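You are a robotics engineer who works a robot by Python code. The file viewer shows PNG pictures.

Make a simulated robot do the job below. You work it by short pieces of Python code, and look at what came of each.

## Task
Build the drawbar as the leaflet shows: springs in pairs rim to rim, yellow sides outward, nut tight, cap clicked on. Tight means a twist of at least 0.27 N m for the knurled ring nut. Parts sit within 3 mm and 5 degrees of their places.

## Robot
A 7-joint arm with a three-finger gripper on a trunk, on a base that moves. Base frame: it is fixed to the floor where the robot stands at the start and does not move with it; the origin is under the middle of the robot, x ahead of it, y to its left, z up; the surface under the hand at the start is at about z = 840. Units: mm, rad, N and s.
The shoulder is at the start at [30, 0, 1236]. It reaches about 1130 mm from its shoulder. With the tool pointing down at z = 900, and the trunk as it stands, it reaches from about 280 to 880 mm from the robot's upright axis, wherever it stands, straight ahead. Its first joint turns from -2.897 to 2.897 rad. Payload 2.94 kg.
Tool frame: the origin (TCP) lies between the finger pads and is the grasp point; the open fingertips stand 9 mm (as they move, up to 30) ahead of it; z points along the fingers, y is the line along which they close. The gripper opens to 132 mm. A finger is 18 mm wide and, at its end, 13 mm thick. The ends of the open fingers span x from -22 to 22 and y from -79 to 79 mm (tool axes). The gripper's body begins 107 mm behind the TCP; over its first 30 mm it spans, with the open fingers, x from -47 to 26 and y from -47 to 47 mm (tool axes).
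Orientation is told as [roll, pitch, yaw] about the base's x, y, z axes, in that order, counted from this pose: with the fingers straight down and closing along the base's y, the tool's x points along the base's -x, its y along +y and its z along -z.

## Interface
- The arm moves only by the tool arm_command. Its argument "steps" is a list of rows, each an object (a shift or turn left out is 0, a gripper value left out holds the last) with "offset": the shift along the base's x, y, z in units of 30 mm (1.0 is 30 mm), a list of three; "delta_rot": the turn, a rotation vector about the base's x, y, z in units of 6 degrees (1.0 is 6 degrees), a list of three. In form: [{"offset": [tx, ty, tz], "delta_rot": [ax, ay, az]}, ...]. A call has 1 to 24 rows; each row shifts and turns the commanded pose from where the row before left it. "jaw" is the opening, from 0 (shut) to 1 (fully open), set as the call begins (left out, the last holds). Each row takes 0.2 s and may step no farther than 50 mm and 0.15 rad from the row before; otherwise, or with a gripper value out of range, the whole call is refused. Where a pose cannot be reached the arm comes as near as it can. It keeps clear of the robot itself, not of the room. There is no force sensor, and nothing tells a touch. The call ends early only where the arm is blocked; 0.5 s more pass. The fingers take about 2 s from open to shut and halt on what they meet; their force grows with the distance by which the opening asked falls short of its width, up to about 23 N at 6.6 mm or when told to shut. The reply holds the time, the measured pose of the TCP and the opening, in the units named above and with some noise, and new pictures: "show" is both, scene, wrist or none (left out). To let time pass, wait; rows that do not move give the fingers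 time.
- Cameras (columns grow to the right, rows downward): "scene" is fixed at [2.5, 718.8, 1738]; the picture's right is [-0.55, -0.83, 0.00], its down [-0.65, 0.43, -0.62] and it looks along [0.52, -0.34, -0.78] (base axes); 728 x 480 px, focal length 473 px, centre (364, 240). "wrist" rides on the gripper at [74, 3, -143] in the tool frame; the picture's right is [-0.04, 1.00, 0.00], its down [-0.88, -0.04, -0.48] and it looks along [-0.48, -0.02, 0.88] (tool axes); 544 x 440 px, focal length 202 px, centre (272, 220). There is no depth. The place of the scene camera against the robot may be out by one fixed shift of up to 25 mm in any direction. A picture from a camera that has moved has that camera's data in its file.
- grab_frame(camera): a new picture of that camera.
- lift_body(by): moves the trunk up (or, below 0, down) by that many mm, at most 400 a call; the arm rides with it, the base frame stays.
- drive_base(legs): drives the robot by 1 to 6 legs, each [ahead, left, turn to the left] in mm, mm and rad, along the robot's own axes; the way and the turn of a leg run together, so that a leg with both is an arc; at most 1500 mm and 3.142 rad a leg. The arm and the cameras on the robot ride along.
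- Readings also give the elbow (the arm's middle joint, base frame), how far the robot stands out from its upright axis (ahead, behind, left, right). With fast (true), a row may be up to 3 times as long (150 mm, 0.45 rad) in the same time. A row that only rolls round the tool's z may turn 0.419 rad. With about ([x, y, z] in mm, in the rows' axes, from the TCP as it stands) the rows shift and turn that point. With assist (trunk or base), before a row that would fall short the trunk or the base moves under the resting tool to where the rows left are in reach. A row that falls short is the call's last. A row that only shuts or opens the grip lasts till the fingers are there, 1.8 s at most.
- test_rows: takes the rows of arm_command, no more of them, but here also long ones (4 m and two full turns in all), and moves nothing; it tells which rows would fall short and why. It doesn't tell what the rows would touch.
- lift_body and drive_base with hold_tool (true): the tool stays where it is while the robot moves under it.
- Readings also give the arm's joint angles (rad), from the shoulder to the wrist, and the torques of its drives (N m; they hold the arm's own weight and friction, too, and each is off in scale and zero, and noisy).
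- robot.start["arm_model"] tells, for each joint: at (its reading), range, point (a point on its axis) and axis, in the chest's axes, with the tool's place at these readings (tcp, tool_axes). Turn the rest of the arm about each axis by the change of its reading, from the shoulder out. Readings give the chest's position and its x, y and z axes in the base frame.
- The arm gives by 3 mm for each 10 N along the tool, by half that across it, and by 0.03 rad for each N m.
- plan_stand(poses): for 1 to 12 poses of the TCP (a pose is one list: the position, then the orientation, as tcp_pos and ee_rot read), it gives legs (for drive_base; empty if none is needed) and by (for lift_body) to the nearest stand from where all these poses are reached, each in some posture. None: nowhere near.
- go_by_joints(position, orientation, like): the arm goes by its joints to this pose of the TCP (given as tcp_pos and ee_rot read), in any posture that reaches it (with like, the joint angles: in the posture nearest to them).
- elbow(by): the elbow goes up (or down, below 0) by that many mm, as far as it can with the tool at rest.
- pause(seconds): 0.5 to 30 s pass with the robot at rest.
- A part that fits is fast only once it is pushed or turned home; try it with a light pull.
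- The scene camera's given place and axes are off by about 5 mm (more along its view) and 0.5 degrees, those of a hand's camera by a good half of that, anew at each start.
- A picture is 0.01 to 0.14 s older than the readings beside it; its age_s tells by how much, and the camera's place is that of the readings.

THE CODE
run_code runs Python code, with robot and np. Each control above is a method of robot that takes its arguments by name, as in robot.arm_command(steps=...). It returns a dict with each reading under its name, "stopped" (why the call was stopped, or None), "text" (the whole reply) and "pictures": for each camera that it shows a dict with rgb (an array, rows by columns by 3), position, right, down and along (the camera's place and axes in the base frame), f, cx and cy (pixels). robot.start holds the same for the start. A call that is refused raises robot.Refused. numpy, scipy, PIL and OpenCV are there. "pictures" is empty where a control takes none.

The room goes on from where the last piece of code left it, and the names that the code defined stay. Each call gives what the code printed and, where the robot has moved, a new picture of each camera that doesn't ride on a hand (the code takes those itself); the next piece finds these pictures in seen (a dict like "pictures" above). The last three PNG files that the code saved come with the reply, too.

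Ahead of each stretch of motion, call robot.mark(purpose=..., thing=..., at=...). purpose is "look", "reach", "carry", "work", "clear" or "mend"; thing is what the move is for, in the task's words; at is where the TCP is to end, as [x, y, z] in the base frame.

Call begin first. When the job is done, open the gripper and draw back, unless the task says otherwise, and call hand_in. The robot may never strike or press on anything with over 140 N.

Request:
begin()

```text
The code runs in /workdir/runs/start0.
time_s: 0.0
tcp_pos: [459.6, 106.7, 1235.2]
ee_rot: [-0.002, 0.001, 0.001]
gripper_width: 132.2
joint angles: [-0.241, -0.176, 0.415, 1.822, 0.0, 1.077, 0.241]
joint torques: [0.78, -11.28, -18.51, -14.24, 0.24, -0.33, 0.01]
elbow: [85.6, 15.2, 1660.2]
trunk travel left (down, up): [-300.0, 240.0]
robot x, y, heading: [0.1, -2.6, -0.0]
stands out: [516.0, 270.0, 295.0, 270.0]
chest position: [4.4, 1.4, 1235.5]
chest axes: [[1.0, 0.0, -0.0029], [0.0, 1.0, -0.0016], [0.0029, 0.0016, 1.0]]
at 0 s; pictures: scene
```

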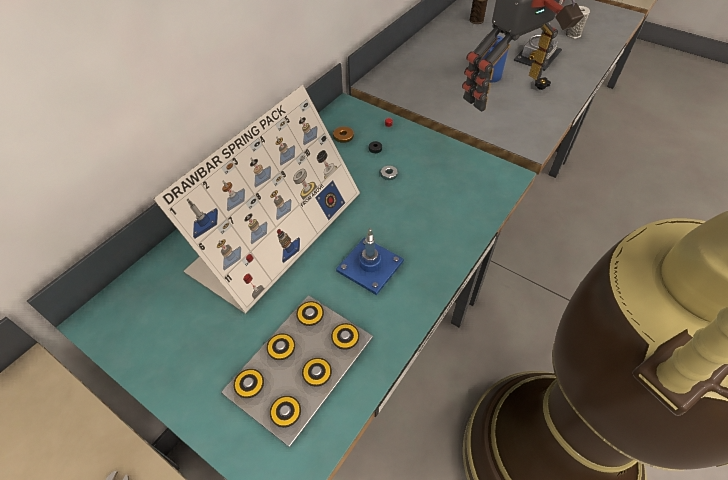

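```python
from PIL import Image
import cv2, json
print(robot.start.keys())
print(robot.start['arm_model'])
s=robot.grab_frame(camera='scene'); w=robot.grab_frame(camera='wrist')
print(s['text']); print(w['text'])
S=s['pictures']['scene']; W=w['pictures']['wrist']
for k in S:
    if k!='rgb': print(k,S[k],W.get(k))
def up(rgb,box,sc,name):
    im=Image.fromarray(rgb).crop(box); im=im.resize((int(im.width*sc),int(im.height*sc)),Image.LANCZOS); im.save(name)
up(S['rgb'],(140,70,380,320),5,'a.png')
up(W['rgb'],(0,0,544,440),2,'b.png')
up(S['rgb'],(200,100,440,460),3.5,'c.png')
```

```text
dict_keys(['stopped', 'text', 'time_s', 'tcp_pos', 'ee_rot', 'gripper_width', 'joint angles', 'joint torques', 'elbow', 'trunk travel left (down, up)', 'robot x, y, heading', 'stands out', 'chest position', 'chest axes', 'pictures', 'arm_model'])
{'at': [-0.24138, -0.17575, 0.41574, 1.823, 0.0, 1.07669, 0.2412], 'range': [[-2.86234, 2.86234], [-1.46608, 2.05949], [-0.45379, 1.65806], [0.03491, 2.56563], [-2.86234, 2.86234], [-2.00713, 2.00713], [-3.00197, 3.00197]], 'point': [[26.9, -1.7, -176.8], [26.4, -1.9, 1.1], [-12.2, -11.6, 221.2], [78.0, 10.4, 428.8], [210.2, 43.0, 403.4], [450.8, 102.3, 271.6], [451.1, 102.5, 201.6]], 'axis': [[0.0029, 0.0016, -1.0], [-0.239, 0.971, 0.0008], [-0.239, 0.971, 0.0008], [-0.239, 0.971, 0.0008], [0.8572, 0.2114, -0.4697], [-0.239, 0.971, 0.0009], [0.0049, 0.0021, -1.0]], 'slides': [False, False, False, False, False, False, False], 'tcp': [452.1, 102.9, 3.6], 'tool_axes': [[-1.0, -0.0001, -0.0049], [-0.0001, 1.0, 0.0021], [0.0049, 0.0021, -1.0]]}
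taken
taken
position [   2.5  718.8 1738. ] [ 385.7  109.6 1377.3]
right [-0.5533 -0.833   0.    ] [ 0.0416  0.9992 -0.0025]
down [-0.6516  0.4328 -0.6229] [ 0.8788 -0.0354  0.4757]
along [ 0.5189 -0.3447 -0.7823] [ 0.4752 -0.0219 -0.8796]
f 472.7 201.7
cx 364.0 272.0
cy 240.0 220.0
age_s 0.036 0.041
at 0 s; pictures: a.png, b.png, c.png
```

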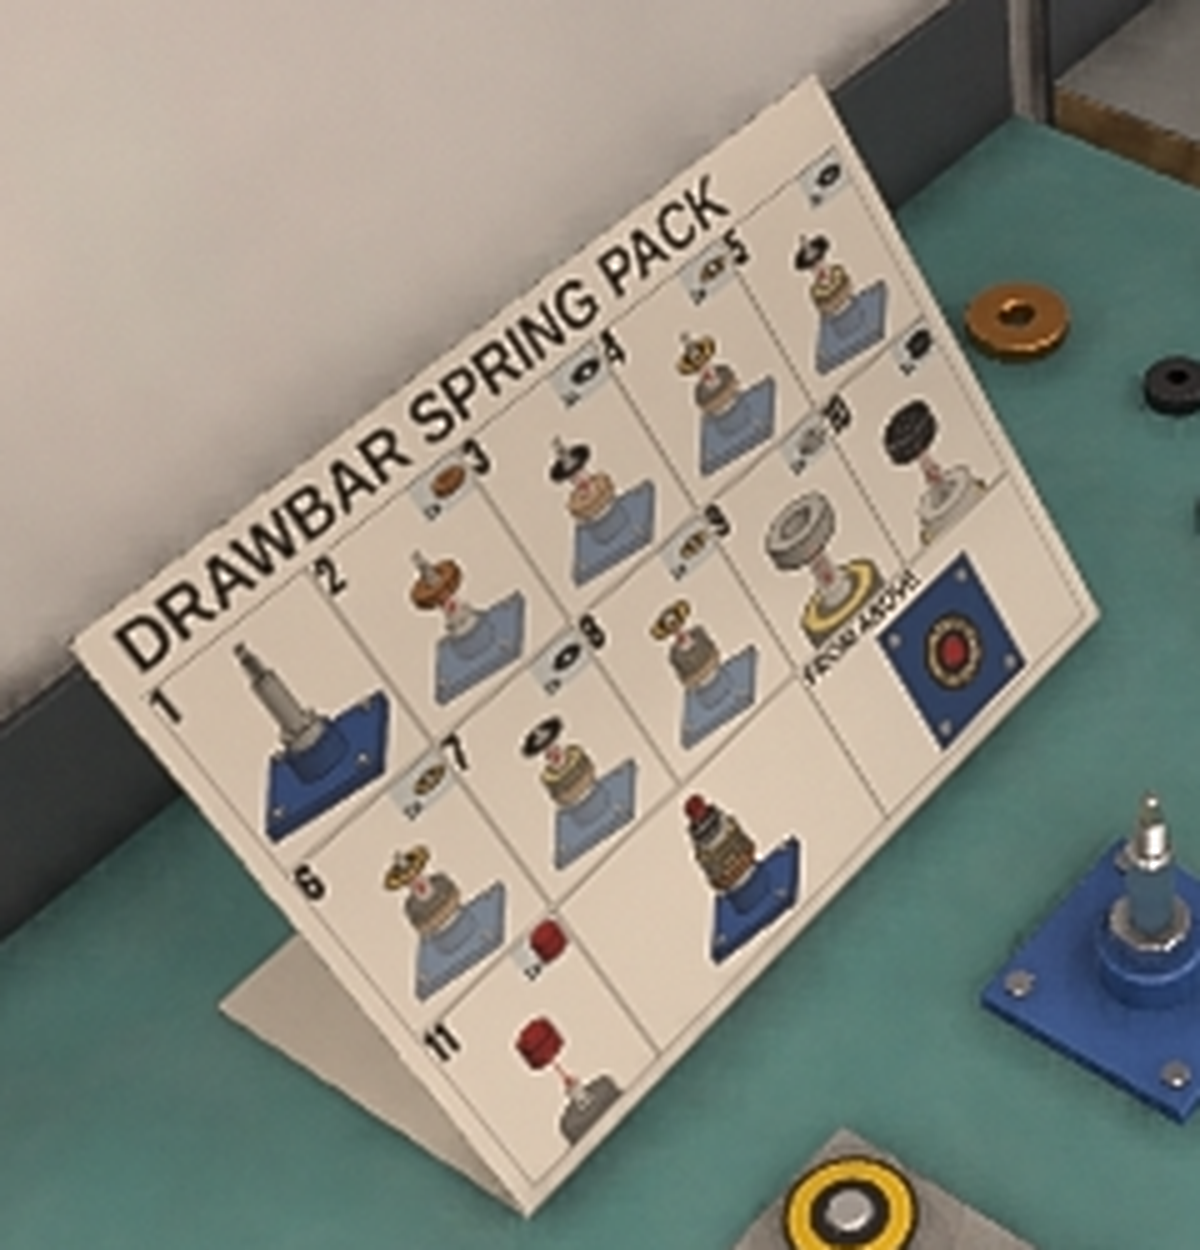

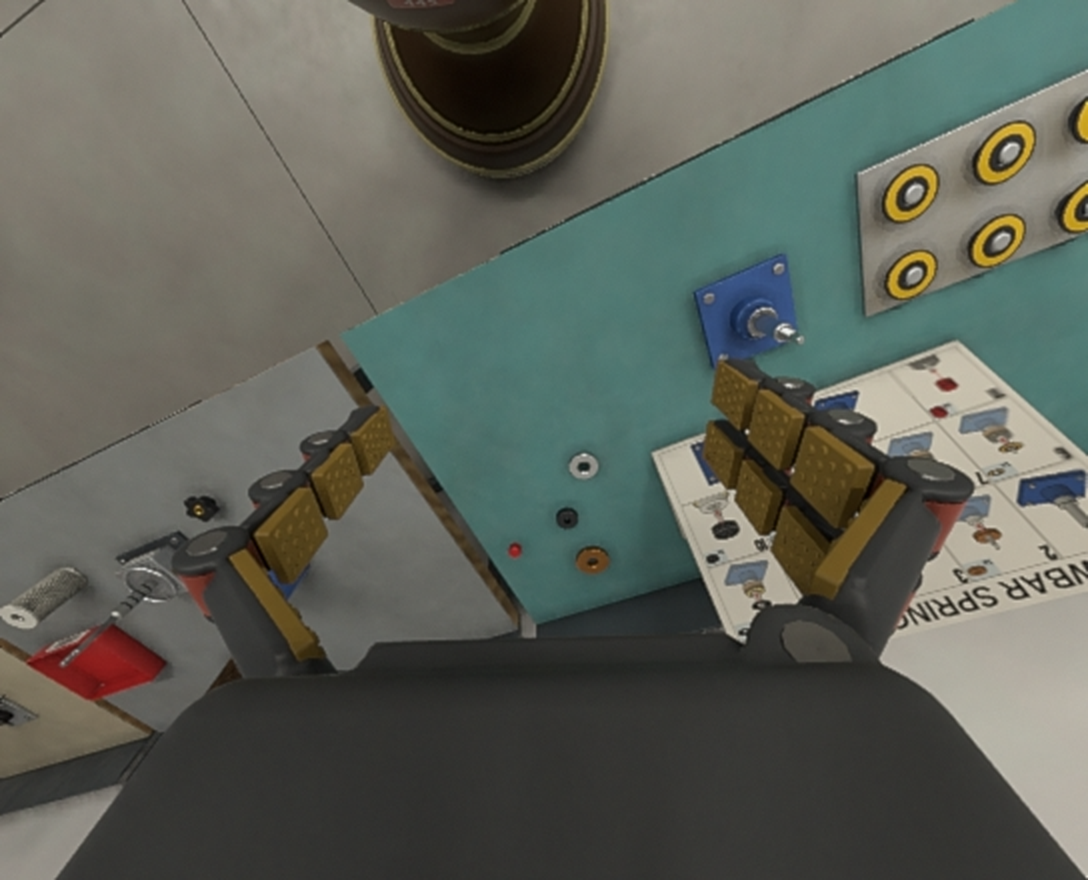

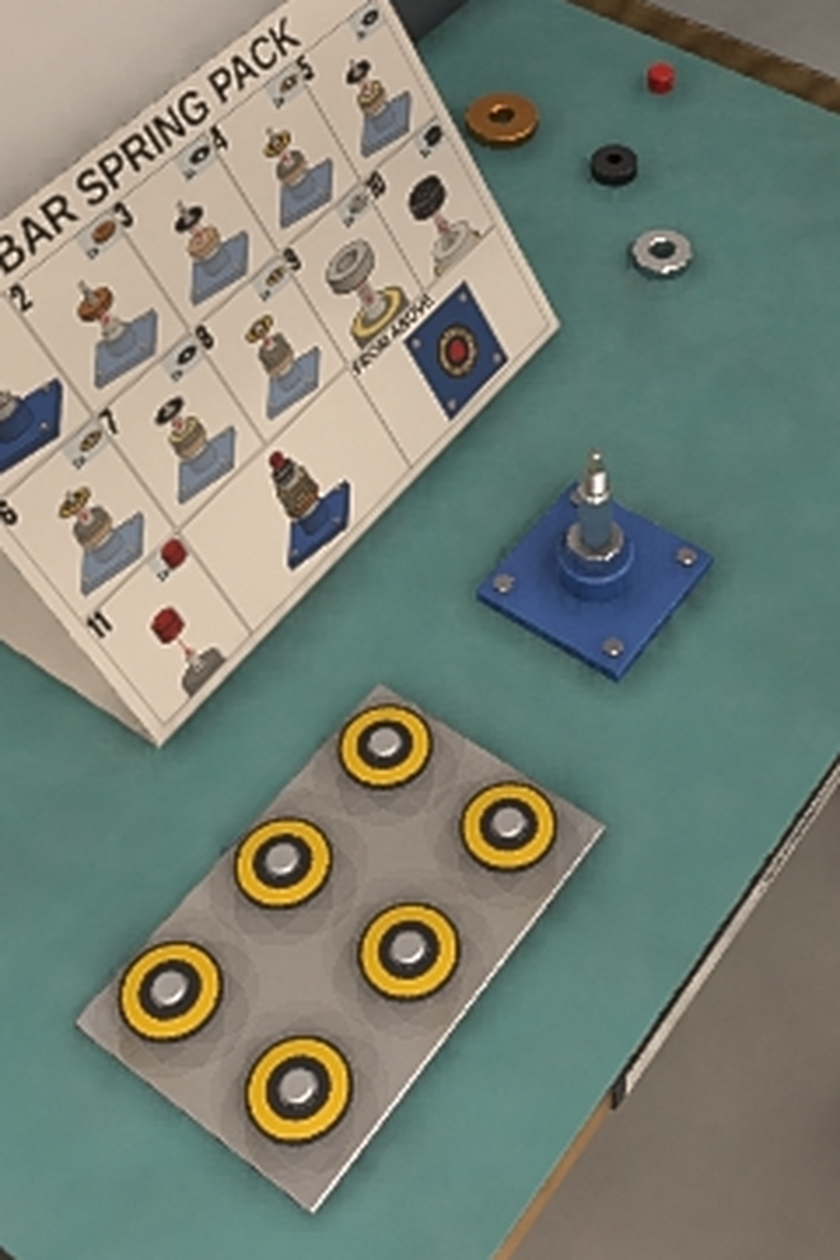

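```python
def avg(cam,n=8):
    L=[robot.grab_frame(camera=cam)['pictures'][cam] for i in range(n)]
    P=dict(L[0]); P['rgb']=np.mean([l['rgb'].astype(float) for l in L],0).round().astype(np.uint8)
    for k in ['position','right','down','along']: P[k]=np.mean([np.array(l[k],float) for l in L],0)
    return P
S0=avg('scene',12); W0=avg('wrist',12)
def ray(P,u,v):
    d=np.array(P['along'])+np.array(P['right'])*(u-P['cx'])/P['f']+np.array(P['down'])*(v-P['cy'])/P['f']
    return np.array(P['position'],float),d/np.linalg.norm(d)
def hit(P,u,v,z):
    o,d=ray(P,u,v); return o+d*(z-o[2])/d[2]
def proj(P,X):
    X=np.asarray(X,float)-np.array(P['position']); zz=X@np.array(P['along'])
    return np.stack([P['cx']+P['f']*(X@np.array(P['right']))/zz,P['cy']+P['f']*(X@np.array(P['down']))/zz],-1)
def tri(obs):
    A=np.zeros((3,3));b=np.zeros(3)
    for P,u,v in obs:
        o,d=ray(P,u,v);M=np.eye(3)-np.outer(d,d);A+=M;b+=M@o
    X=np.linalg.solve(A,b)
    return X,[np.round(proj(P,X)-[u,v],2) for P,u,v in obs]
from PIL import ImageDraw
def zoom(P,box,sc,name,pts=None,grid=10,gain=1.0):
    rgb=P['rgb'] if isinstance(P,dict) else P
    if gain!=1.0: rgb=(255*(rgb/255.)**(1/gain)).astype(np.uint8)
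    im=Image.fromarray(rgb).crop(box); im=im.resize((int(im.width*sc),int(im.height*sc)),Image.BICUBIC)
    d=ImageDraw.Draw(im)
    if grid:
        for x in range((box[0]//grid+1)*grid,box[2],grid):
            X=(x-box[0])*sc; d.line([X,0,X,8],fill=(255,255,255)); d.text((X+2,8),str(x),fill=(255,255,0))
        for y in range((box[1]//grid+1)*grid,box[3],grid):
            Y=(y-box[1])*sc; d.line([0,Y,8,Y],fill=(255,255,255)); d.text((10,Y-4),str(y),fill=(255,255,0))
    if pts is not None:
        for u,v in np.asarray(pts).reshape(-1,2):
            X=(u-box[0])*sc;Y=(v-box[1])*sc; d.ellipse([X-1.2,Y-1.2,X+1.2,Y+1.2],fill=(255,0,255))
    im.save(name); return im
zoom(S0,(325,215,415,305),12,'a.png')
zoom(W0,(335,70,544,200),6,'b.png')
zoom(S0,(320,105,410,195),12,'c.png')
```

```text
at 0 s; pictures: a.png, b.png, c.png
```

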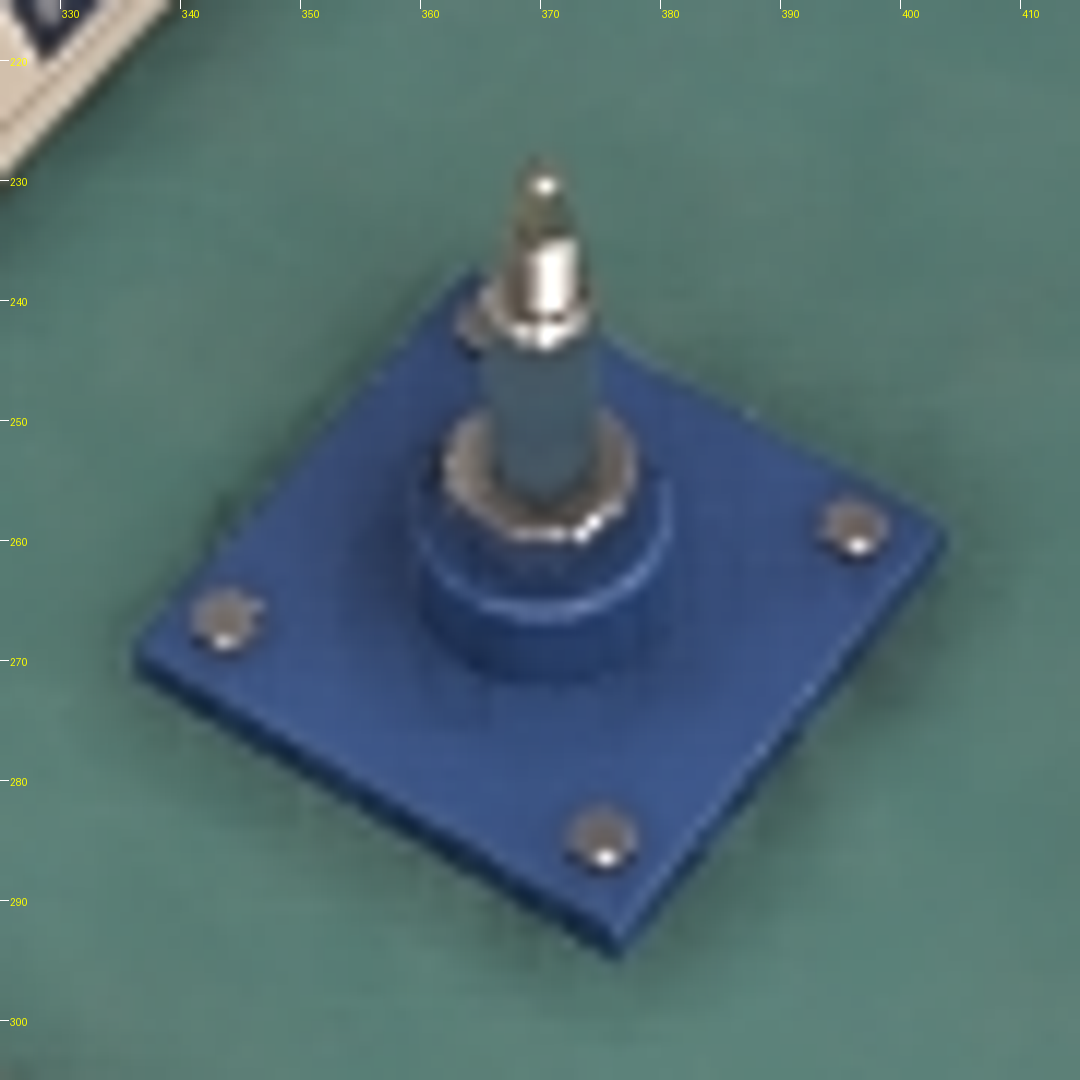

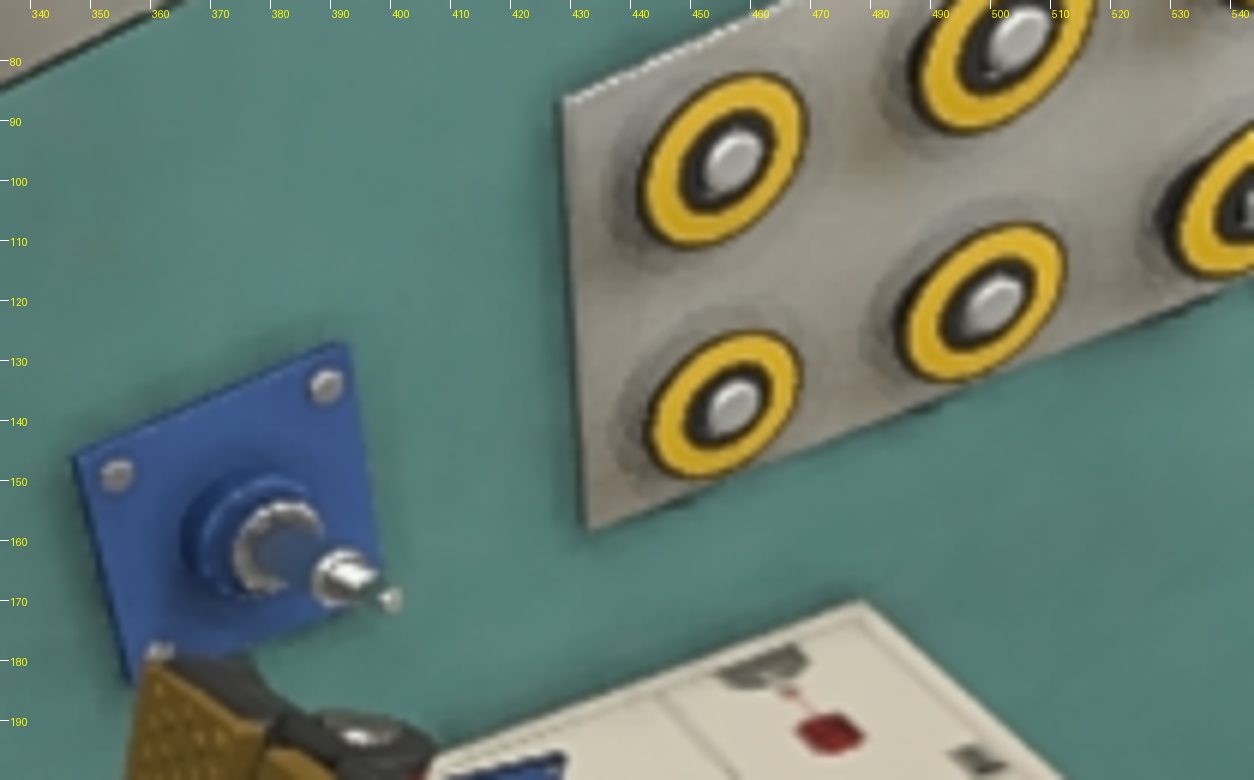

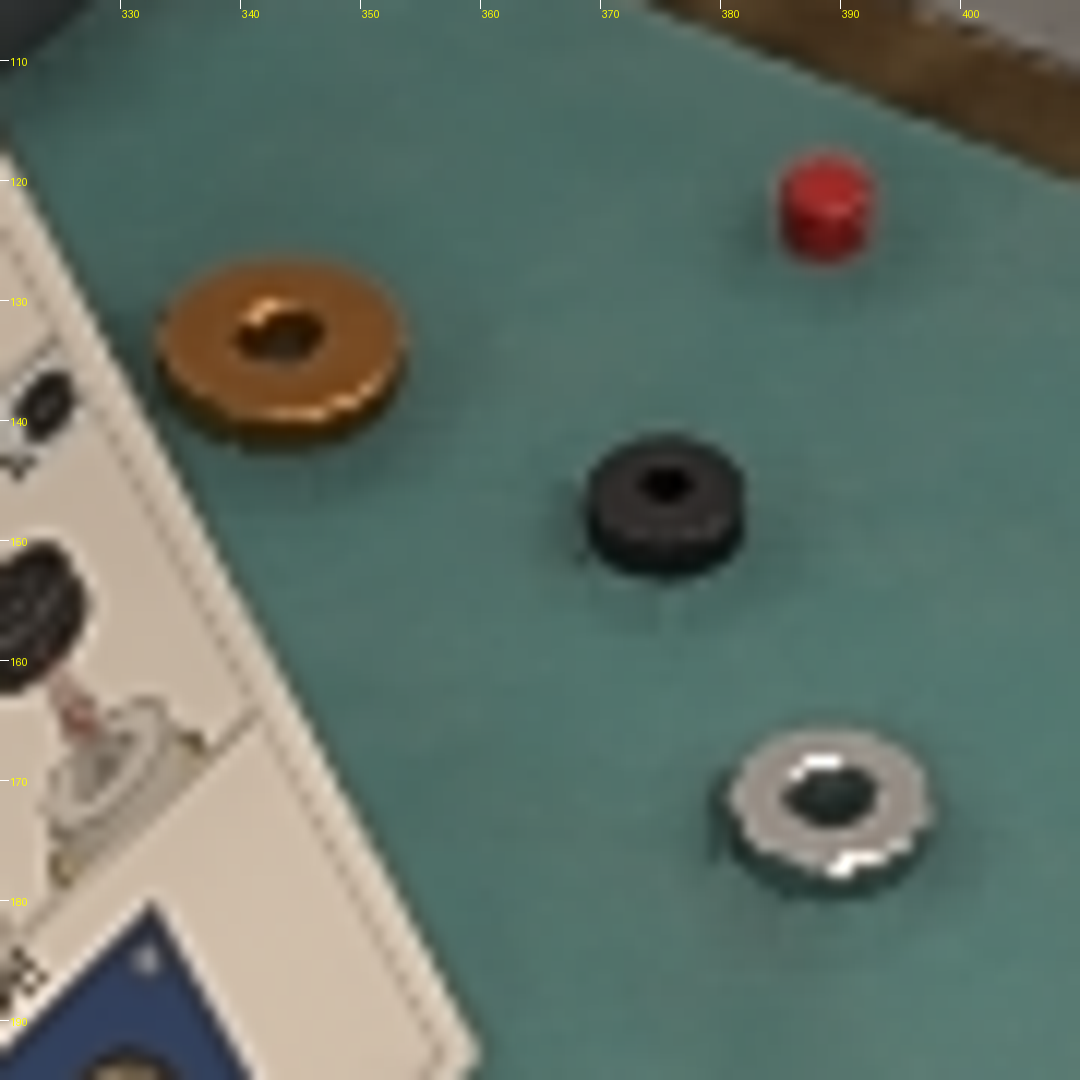

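```python
zoom(S0,(215,285,380,450),7,'a.png')
zoom(W0,(240,215,340,320),10,'b.png')
# rectified leaflet
src=np.float32([[154.5,198.5],[303,85],[360.2,192.5],[245.5,313.5]])
dst=np.float32([[0,0],[1500,0],[1500,1000],[0,1000]])
H=cv2.getPerspectiveTransform(src-0.5,dst)
Image.fromarray(cv2.warpPerspective(S0['rgb'],H,(1500,1000),flags=cv2.INTER_CUBIC)).save('c.png')
```

```text
at 0 s; pictures: a.png, b.png, c.png
```

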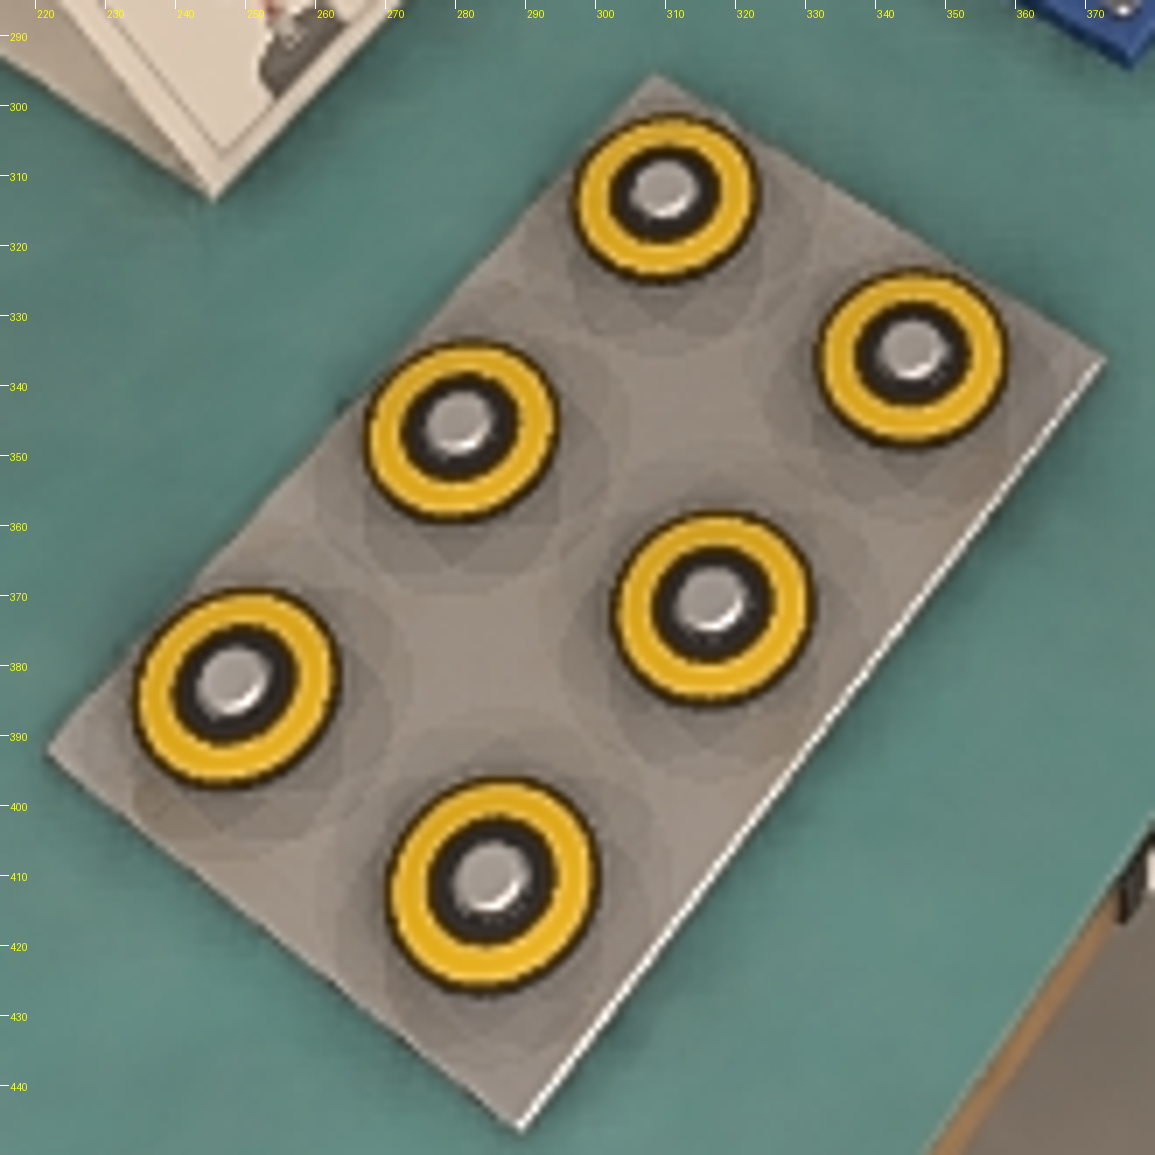

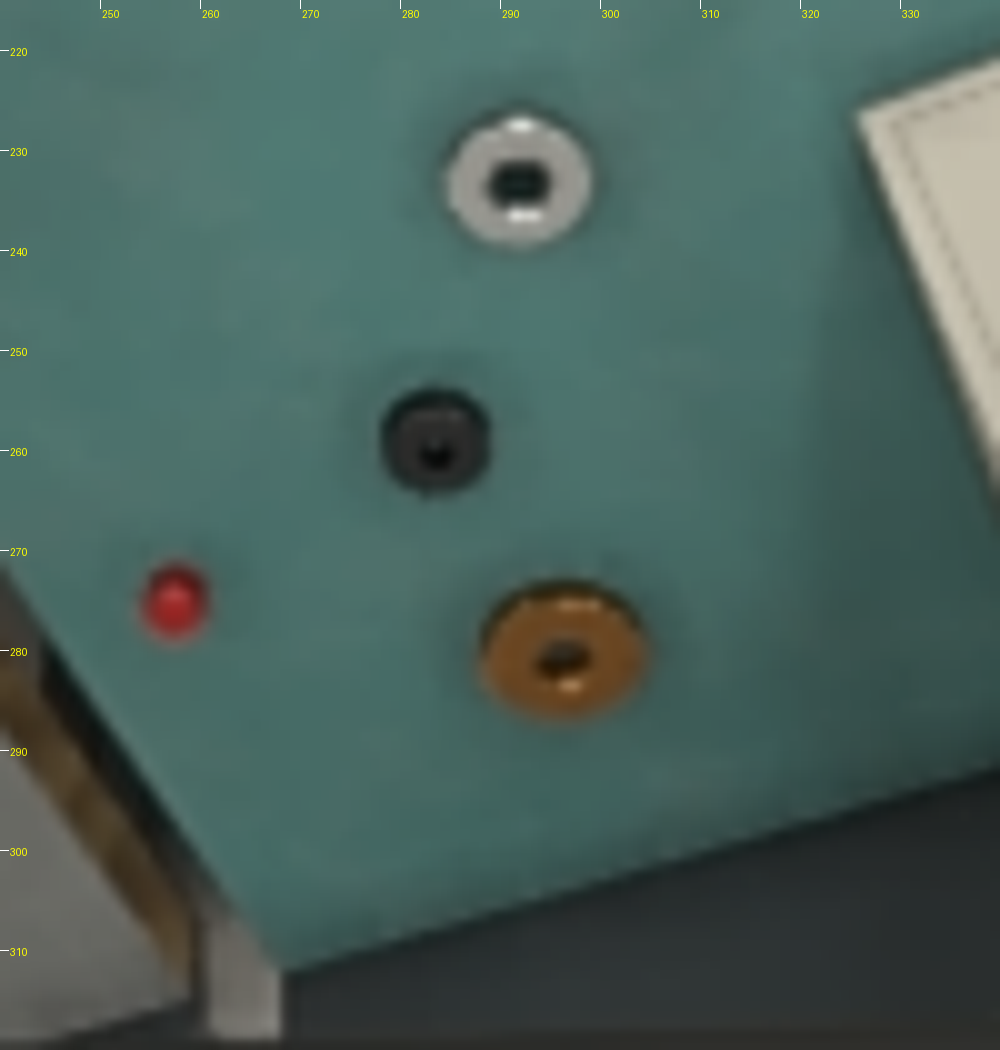

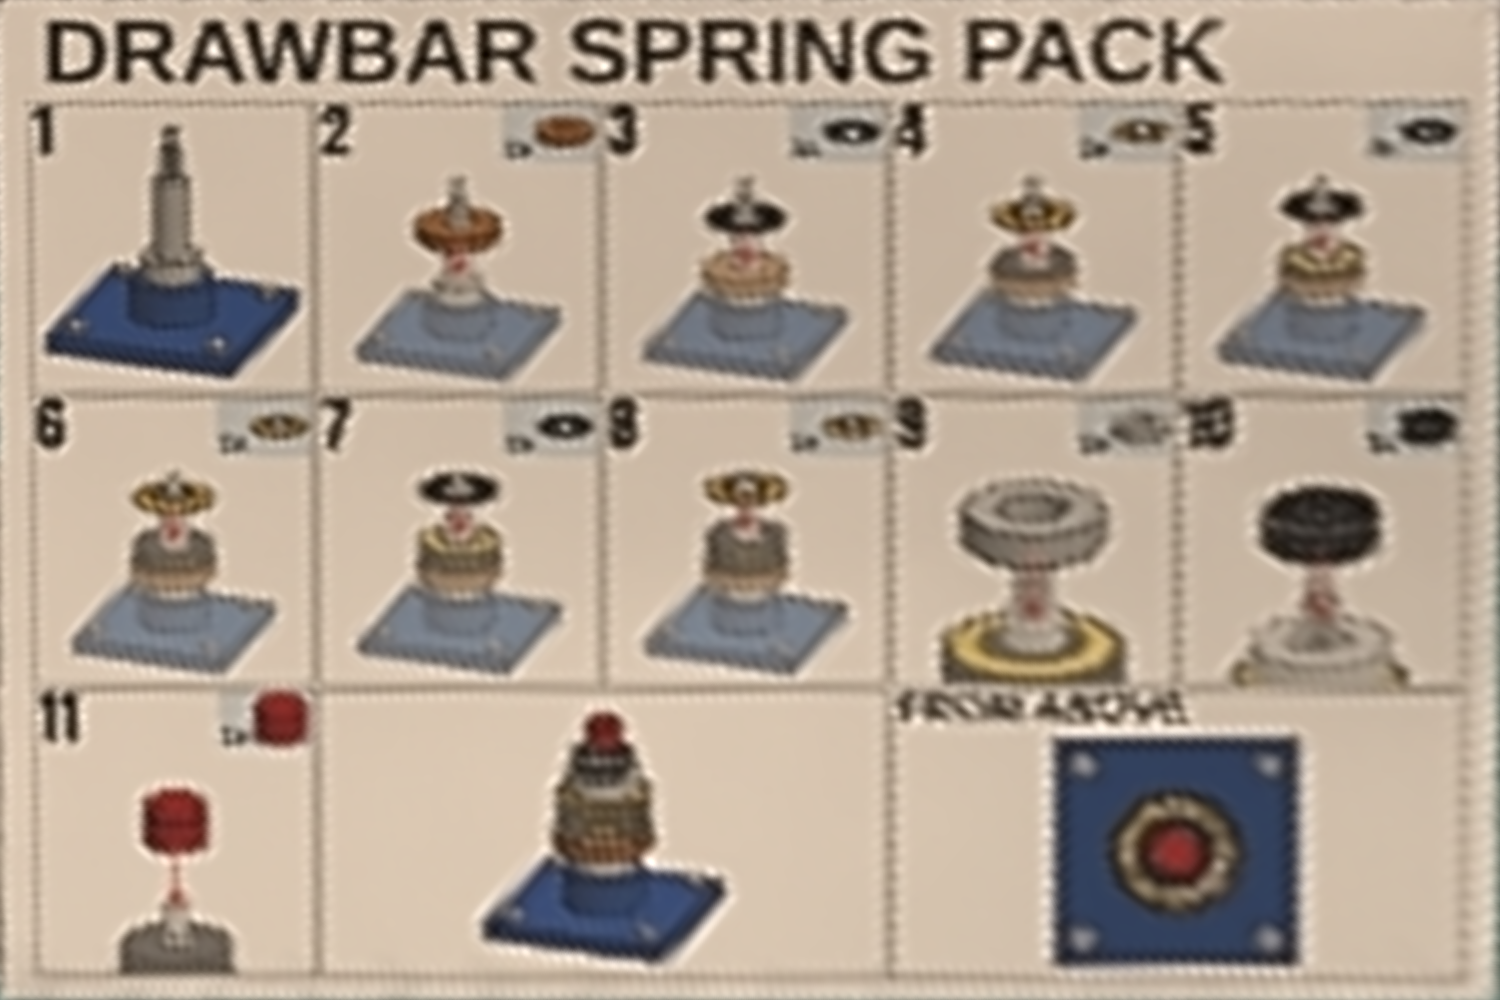

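```python
def sp(box,sc,x,y): return (box[0]+x/sc,box[1]+y/sc)
A=((325,215),12);B=((335,70),6);C=((320,105),12);D=((215,285),7);E=((240,215),10)
pairs={
'tip':(sp(*A,542,178),sp(*B,390,598)),
'bolt1':(sp(*A,853,524),sp(*B,117,476)),
'bolt2':(sp(*A,601,836),sp(*B,326,386)),
'collar':(sp(*A,541,463),sp(*B,281,548)),
'shoulder':(sp(*A,538,305),sp(*B,341,579)),
'bronze':(sp(*C,282,337),sp(*E,564,657)),
'nut':(sp(*C,667,485),sp(*E,436,452)),
'steel':(sp(*C,830,795),sp(*E,519,183)),
'cap':(sp(*C,828,188),sp(*E,174,610)),
'p_near1':(sp(*D,912,348),sp(*B,733,159)),
'p_far1':(sp(*D,665,189),sp(*B,733,406)),
'p_far2':(sp(*D,459,422),sp(*B,995,301)),
'p_near2':(sp(*D,711,599),sp(*B,1021,38)),
'trayc1':(sp(*D,1105,358),sp(*B,562,100)),
'trayc2':(sp(*D,655,72),sp(*B,588,530)),
'leaf_bl':((245.5,313.5),sp(*B,862,598)),
'leaf_br':((360.2,192.5),sp(*E,857,114)),
}
for k,(a,b) in pairs.items():
    X,r=tri([(S0,*a),(W0,*b)]); print(k,X.round(1),r)
```

```text
tip [506.6 359.8 983.8] [array([3.58, 3.36]), array([1.74, 4.83])]
bolt1 [481.8 305.5 874.2] [array([2.95, 2.12]), array([1.29, 3.21])]
bolt2 [452.3 383.  870.4] [array([3.1 , 2.27]), array([1.27, 3.4 ])]
collar [505.9 360.6 905.8] [array([2.99, 2.54]), array([1.29, 3.5 ])]
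shoulder [507.3 360.8 950.4] [array([3.09, 2.79]), array([1.41, 3.92])]
bronze [919.4 172.6 867.9] [array([2.09, 4.32]), array([0.49, 3.96])]
nut [819.3 129.9 875.2] [array([2.44, 3.92]), array([0.73, 3.9 ])]
steel [716.4 156.7 875.8] [array([2.78, 3.37]), array([1.07, 3.7 ])]
cap [882.2  40.2 878.7] [array([2.24, 4.27]), array([0.45, 4.16])]
p_near1 [382.3 503.4 880.2] [array([3.33, 2.41]), array([1.19, 3.8 ])]
p_far1 [465.5 536.8 879.2] [array([3.28, 2.9 ]), array([1.28, 3.72])]
p_far2 [433.1 621.5 877.4] [array([3.56, 3.15]), array([1.33, 4.  ])]
p_near2 [350.3 588.5 877.9] [array([3.28, 2.44]), array([1.04, 3.8 ])]
trayc1 [360.  452.2 856.9] [array([3.02, 1.92]), array([1.07, 3.34])]
trayc2 [515.9 514.4 856.2] [array([3.03, 2.85]), array([1.2 , 3.37])]
leaf_bl [551.9 647.6 852. ] [array([3.16, 3.37]), array([1.31, 3.52])]
leaf_br [702.  257.3 866.1] [array([2.76, 3.37]), array([1.08, 3.59])]
at 0 s; pictures: none, as the robot has not moved
```

```python
zoom(S0,(450,0,600,120),8,'a.png',gain=1.4)
zoom(W0,(330,160,500,340),6,'b.png',gain=1.4)
zoom(W0,(70,180,220,350),6,'c.png',gain=1.4)
from scipy.optimize import least_squares
from scipy.spatial.transform import Rotation as Rot
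def modcam(P,dt,dr):
    Q=dict(P); R=Rot.from_rotvec(dr).as_matrix()
    Q['position']=np.array(P['position'])+dt
    for k in ['right','down','along']: Q[k]=R@np.array(P[k])
    return Q
def res(p):
    Sx=modcam(S0,p[:3],p[3:6]); r=[]
    for k,(a,b) in pairs.items():
        X,_=tri([(Sx,*a),(W0,*b)])
        r+=list(proj(Sx,X)-a)+list(proj(W0,X)-b)
        if k in('leaf_bl','leaf_br'): r.append((X[2]-841)/3)
    return np.r_[np.array(r)/0.3,p[:3]/15,p[3:6]/0.006]
f=least_squares(res,np.zeros(6)); print(f.x)
S1=modcam(S0,f.x[:3],f.x[3:])
for k,(a,b) in pairs.items():
    X,r=tri([(S1,*a),(W0,*b)]); print(k,X.round(1),r)
for u,v in [(536,170),(330,478),(497,232),(380,410)]: print('edge',hit(S1,u,v,840).round())
for u,v in [(154.5,198.5),(303,85)]:
    for z in (1000,1050,1100): print('leaftop',hit(S1,u,v,z).round())
```

```text
[-8.39494681e+00 -8.27836347e+00 -2.25966699e+01  8.93140371e-03
  2.11631784e-03  2.58862113e-03]
tip [502.1 365.  966.4] [array([0.17, 0.15]), array([0.1, 0.2])]
bolt1 [478.5 310.2 851.2] [array([0.08, 0.04]), array([0.05, 0.08])]
bolt2 [447.2 388.7 851.4] [array([0.12, 0.07]), array([0.07, 0.12])]
collar [501.9 365.8 886.4] [array([-0.14, -0.14]), array([-0.04, -0.17])]
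shoulder [503.  366.  932.2] [array([-0.2, -0.2]), array([-0.07, -0.26])]
bronze [923.3 173.4 845.1] [array([-0.02, -0.06]), array([ 0.01, -0.09])]
nut [826.4 128.8 847.2] [array([-0.01, -0.02]), array([ 0.01, -0.04])]
steel [722.4 156.2 845.8] [array([0.05, 0.06]), array([0.03, 0.04])]
cap [893.2  35.9 848. ] [array([0.04, 0.08]), array([0.02, 0.04])]
p_near1 [375.2 509.1 866.5] [array([0.15, 0.08]), array([0.07, 0.17])]
p_far1 [459.1 542.  865.8] [array([-0.02, -0.04]), array([ 0.01, -0.03])]
p_far2 [425.9 626.  866.4] [array([0.13, 0.08]), array([0.07, 0.14])]
p_near2 [342.7 593.5 867. ] [array([-0.06, -0.08]), array([-0.  , -0.05])]
trayc1 [353.  458.2 841.3] [array([0.11, 0.05]), array([0.06, 0.13])]
trayc2 [510.3 519.7 841.4] [array([-0.14, -0.16]), array([-0.03, -0.17])]
leaf_bl [545.5 651.7 840.2] [array([-0.1 , -0.15]), array([-0.02, -0.13])]
leaf_br [703.8 260.  841.7] [array([-0.02, -0.03]), array([ 0.01, -0.05])]
edge [ 514. -174.  840.]
edge [176. 665. 840.]
edge [415.  59. 840.]
edge [223. 530. 840.]
leaftop [ 798.  706. 1000.]
leaftop [ 742.  706. 1050.]
leaftop [ 686.  706. 1100.]
leaftop [ 980.  254. 1000.]
leaftop [ 911.  286. 1050.]
leaftop [ 842.  318. 1100.]
at 0 s; pictures: a.png, b.png, c.png
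```

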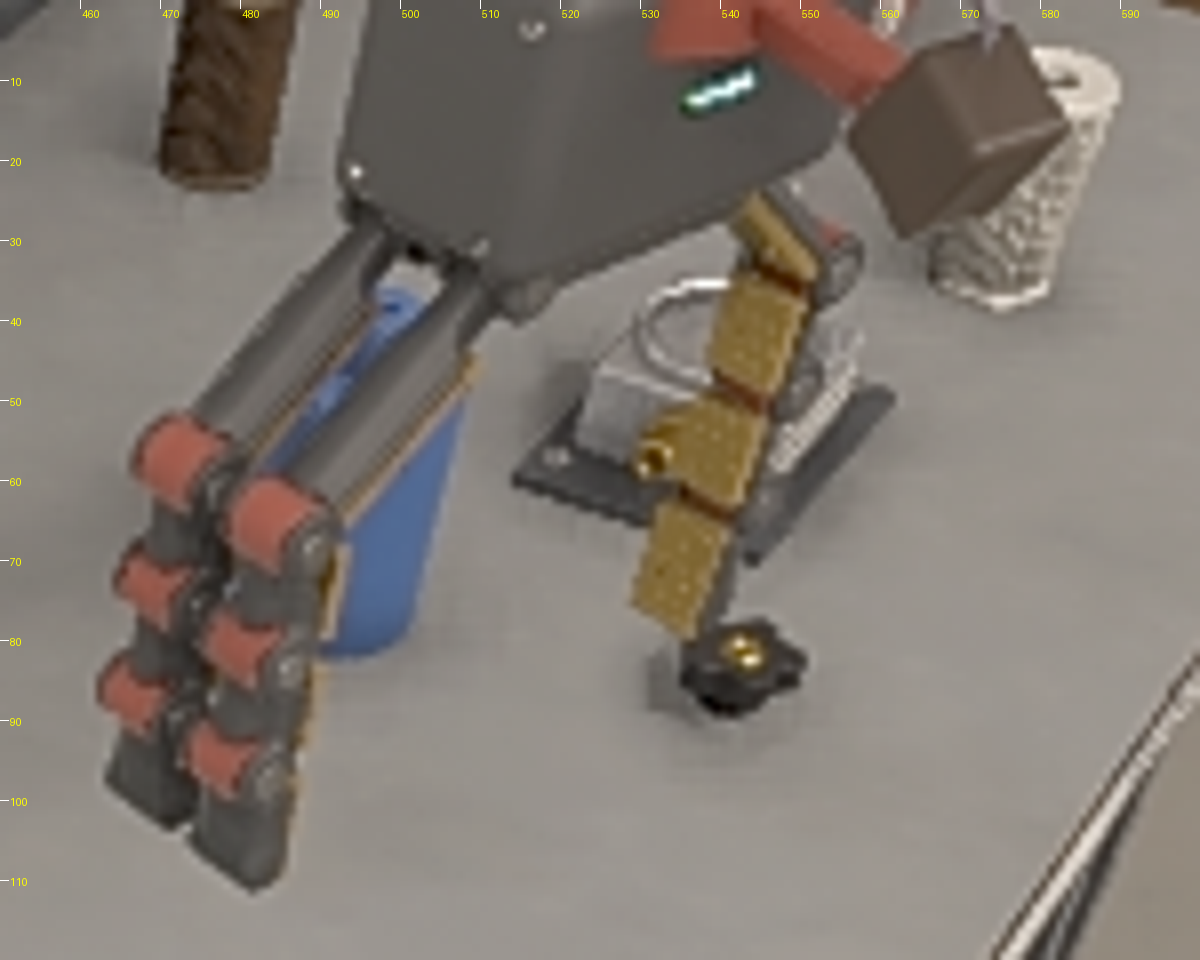

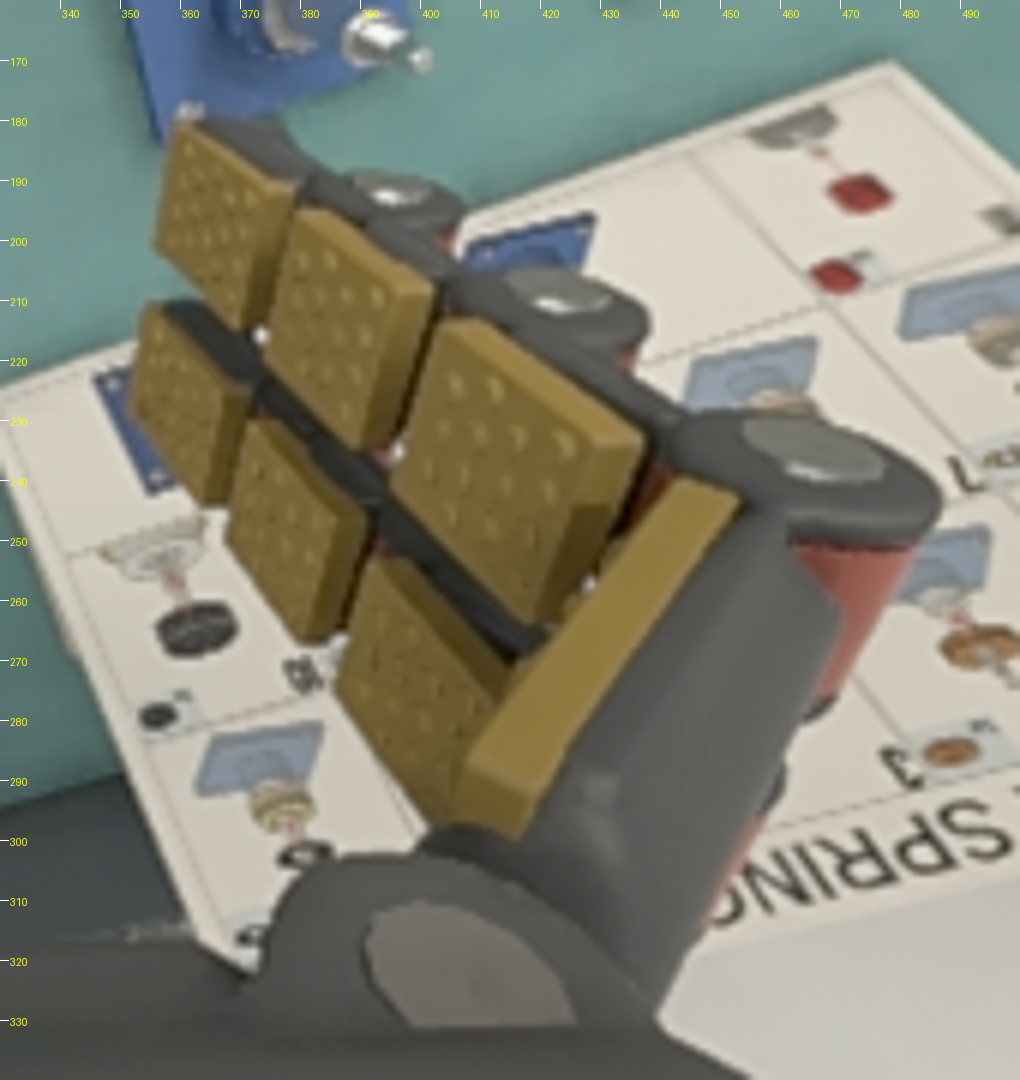

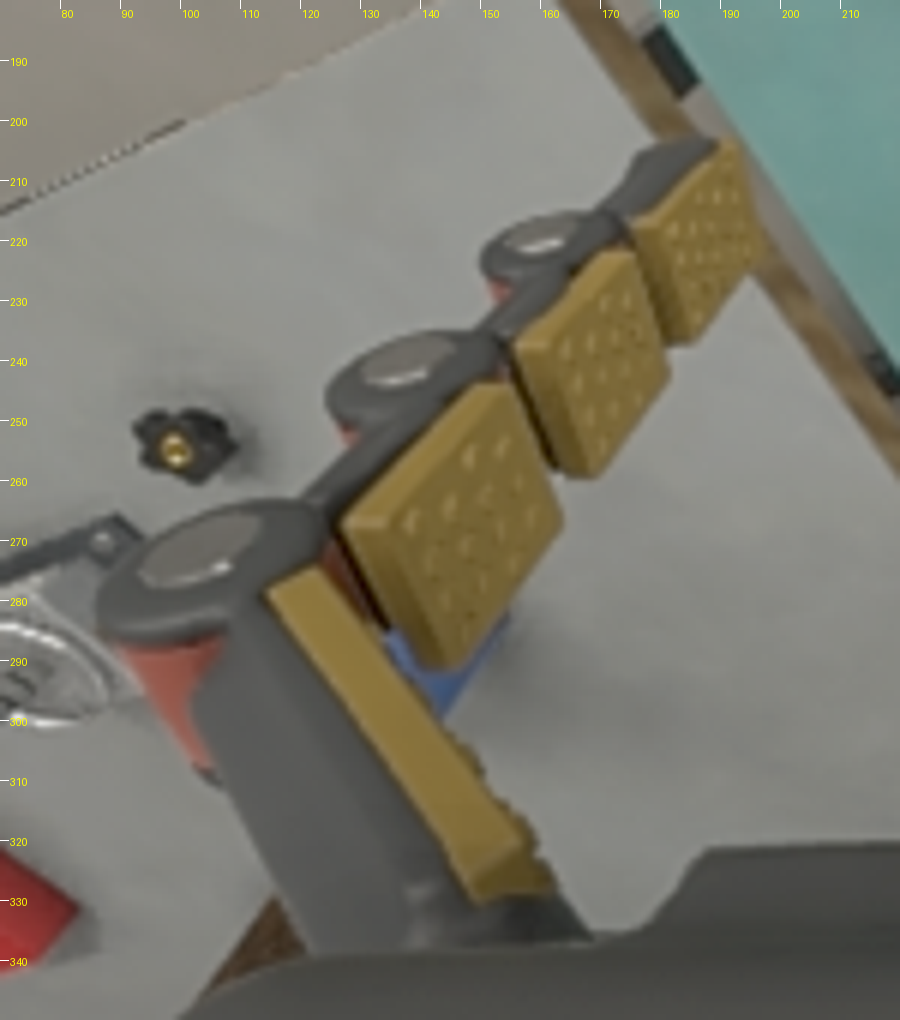

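```python
R0=np.diag([-1.,1,-1])
def Rof(rpy): return Rot.from_euler('xyz',rpy).as_matrix()@R0
def rpyof(R): return Rot.from_matrix(R@R0.T).as_euler('xyz')
print(w.keys())
st=robot.start
Rt=Rof(st['ee_rot']); pt=np.array(st['tcp_pos'])
CT=dict(position=Rt.T@(W0['position']-pt),right=Rt.T@W0['right'],down=Rt.T@W0['down'],along=Rt.T@W0['along'],f=W0['f'],cx=272.,cy=220.)
print(CT)
def hitax(P,u,v,ax,val):
    o,d=ray(P,u,v); return o+d*(val-o[ax])/d[ax]
F=((330,160),6);G=((70,180),6)
for n,p in dict(a=(178,124),b=(152,245),c=(272,195),d=(232,330),e=(148,304),f=(127,408),g=(228,390),h=(203,503),i=(298,210),j=(262,345),k=(398,292),l=(355,448)).items():
    print('+y',n,hitax(CT,*sp(*F,*p),1,66).round(1))
for n,p in dict(a=(735,140),b=(768,238),c=(655,222),d=(690,345),e=(632,252),f=(672,372),g=(545,345),h=(598,478)).items():
    print('-y',n,hitax(CT,*sp(*G,*p),1,-66).round(1))
def dia(P,a,b,z): return np.linalg.norm(hit(P,*a,z)-hit(P,*b,z)).round(1)
print('spring',dia(S1,sp(*D,813,358),sp(*D,1010,358),860))
print('peg',dia(S1,sp(*D,878,350),sp(*D,948,350),866))
print('bronze',dia(S1,sp(*C,157,342),sp(*C,408,342),848),dia(S1,sp(*C,236,337),sp(*C,327,337),848))
print('nut',dia(S1,sp(*C,586,500),sp(*C,746,500),848))
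print('steel',dia(S1,sp(*C,727,797),sp(*C,935,797),848),dia(S1,sp(*C,783,797),sp(*C,877,797),848))
print('cap',dia(S1,sp(*C,778,200),sp(*C,875,200),850))
print('shaft',dia(S1,sp(*A,483,350),sp(*A,598,350),925),'thread',dia(S1,sp(*A,503,280),sp(*A,578,280),940),'collar',dia(S1,sp(*A,443,463),sp(*A,638,463),886))
```

```text
dict_keys(['stopped', 'text', 'taken', 'pictures'])
{'position': array([  74.03912608,    2.68984072, -142.03169564]), 'right': array([-4.26016577e-02,  9.99160817e-01,  4.59080195e-04]), 'down': array([-0.87828802, -0.03723187, -0.47650502]), 'along': array([-0.47605722, -0.0206169 ,  0.87916737]), 'f': 201.7, 'cx': 272.0, 'cy': 220.0}
+y a [25.4 66.   4.2]
+y b [ 8.4 66.   5.9]
+y c [ 25.8  66.  -21.6]
+y d [  8.6  66.  -19.2]
+y e [ 0.6 66.   4.1]
+y f [-16.2  66.    5.2]
+y g [  1.8  66.  -21.1]
+y h [-14.2  66.  -20.8]
+y i [ 26.3  66.  -27.2]
+y j [ 10.3  66.  -26.1]
+y k [ 26.  66. -46.]
+y l [  9.9  66.  -46. ]
-y a [  9.5 -66.   11.3]
-y b [ -7.4 -66.   14.1]
-y c [ 10.6 -66.  -15.2]
-y d [ -6.6 -66.  -15.5]
-y e [ 10.2 -66.  -21.9]
-y f [ -6.7 -66.  -21.3]
-y g [ 10.8 -66.  -41.9]
-y h [ -6.5 -66.  -41.2]
spring 55.9
peg 19.7
bronze 59.4 21.5
nut 36.8
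steel 45.6 20.6
cap 23.4
shaft 20.2 thread 13.1 collar 35.4
at 0 s; pictures: none, as the robot has not moved
```

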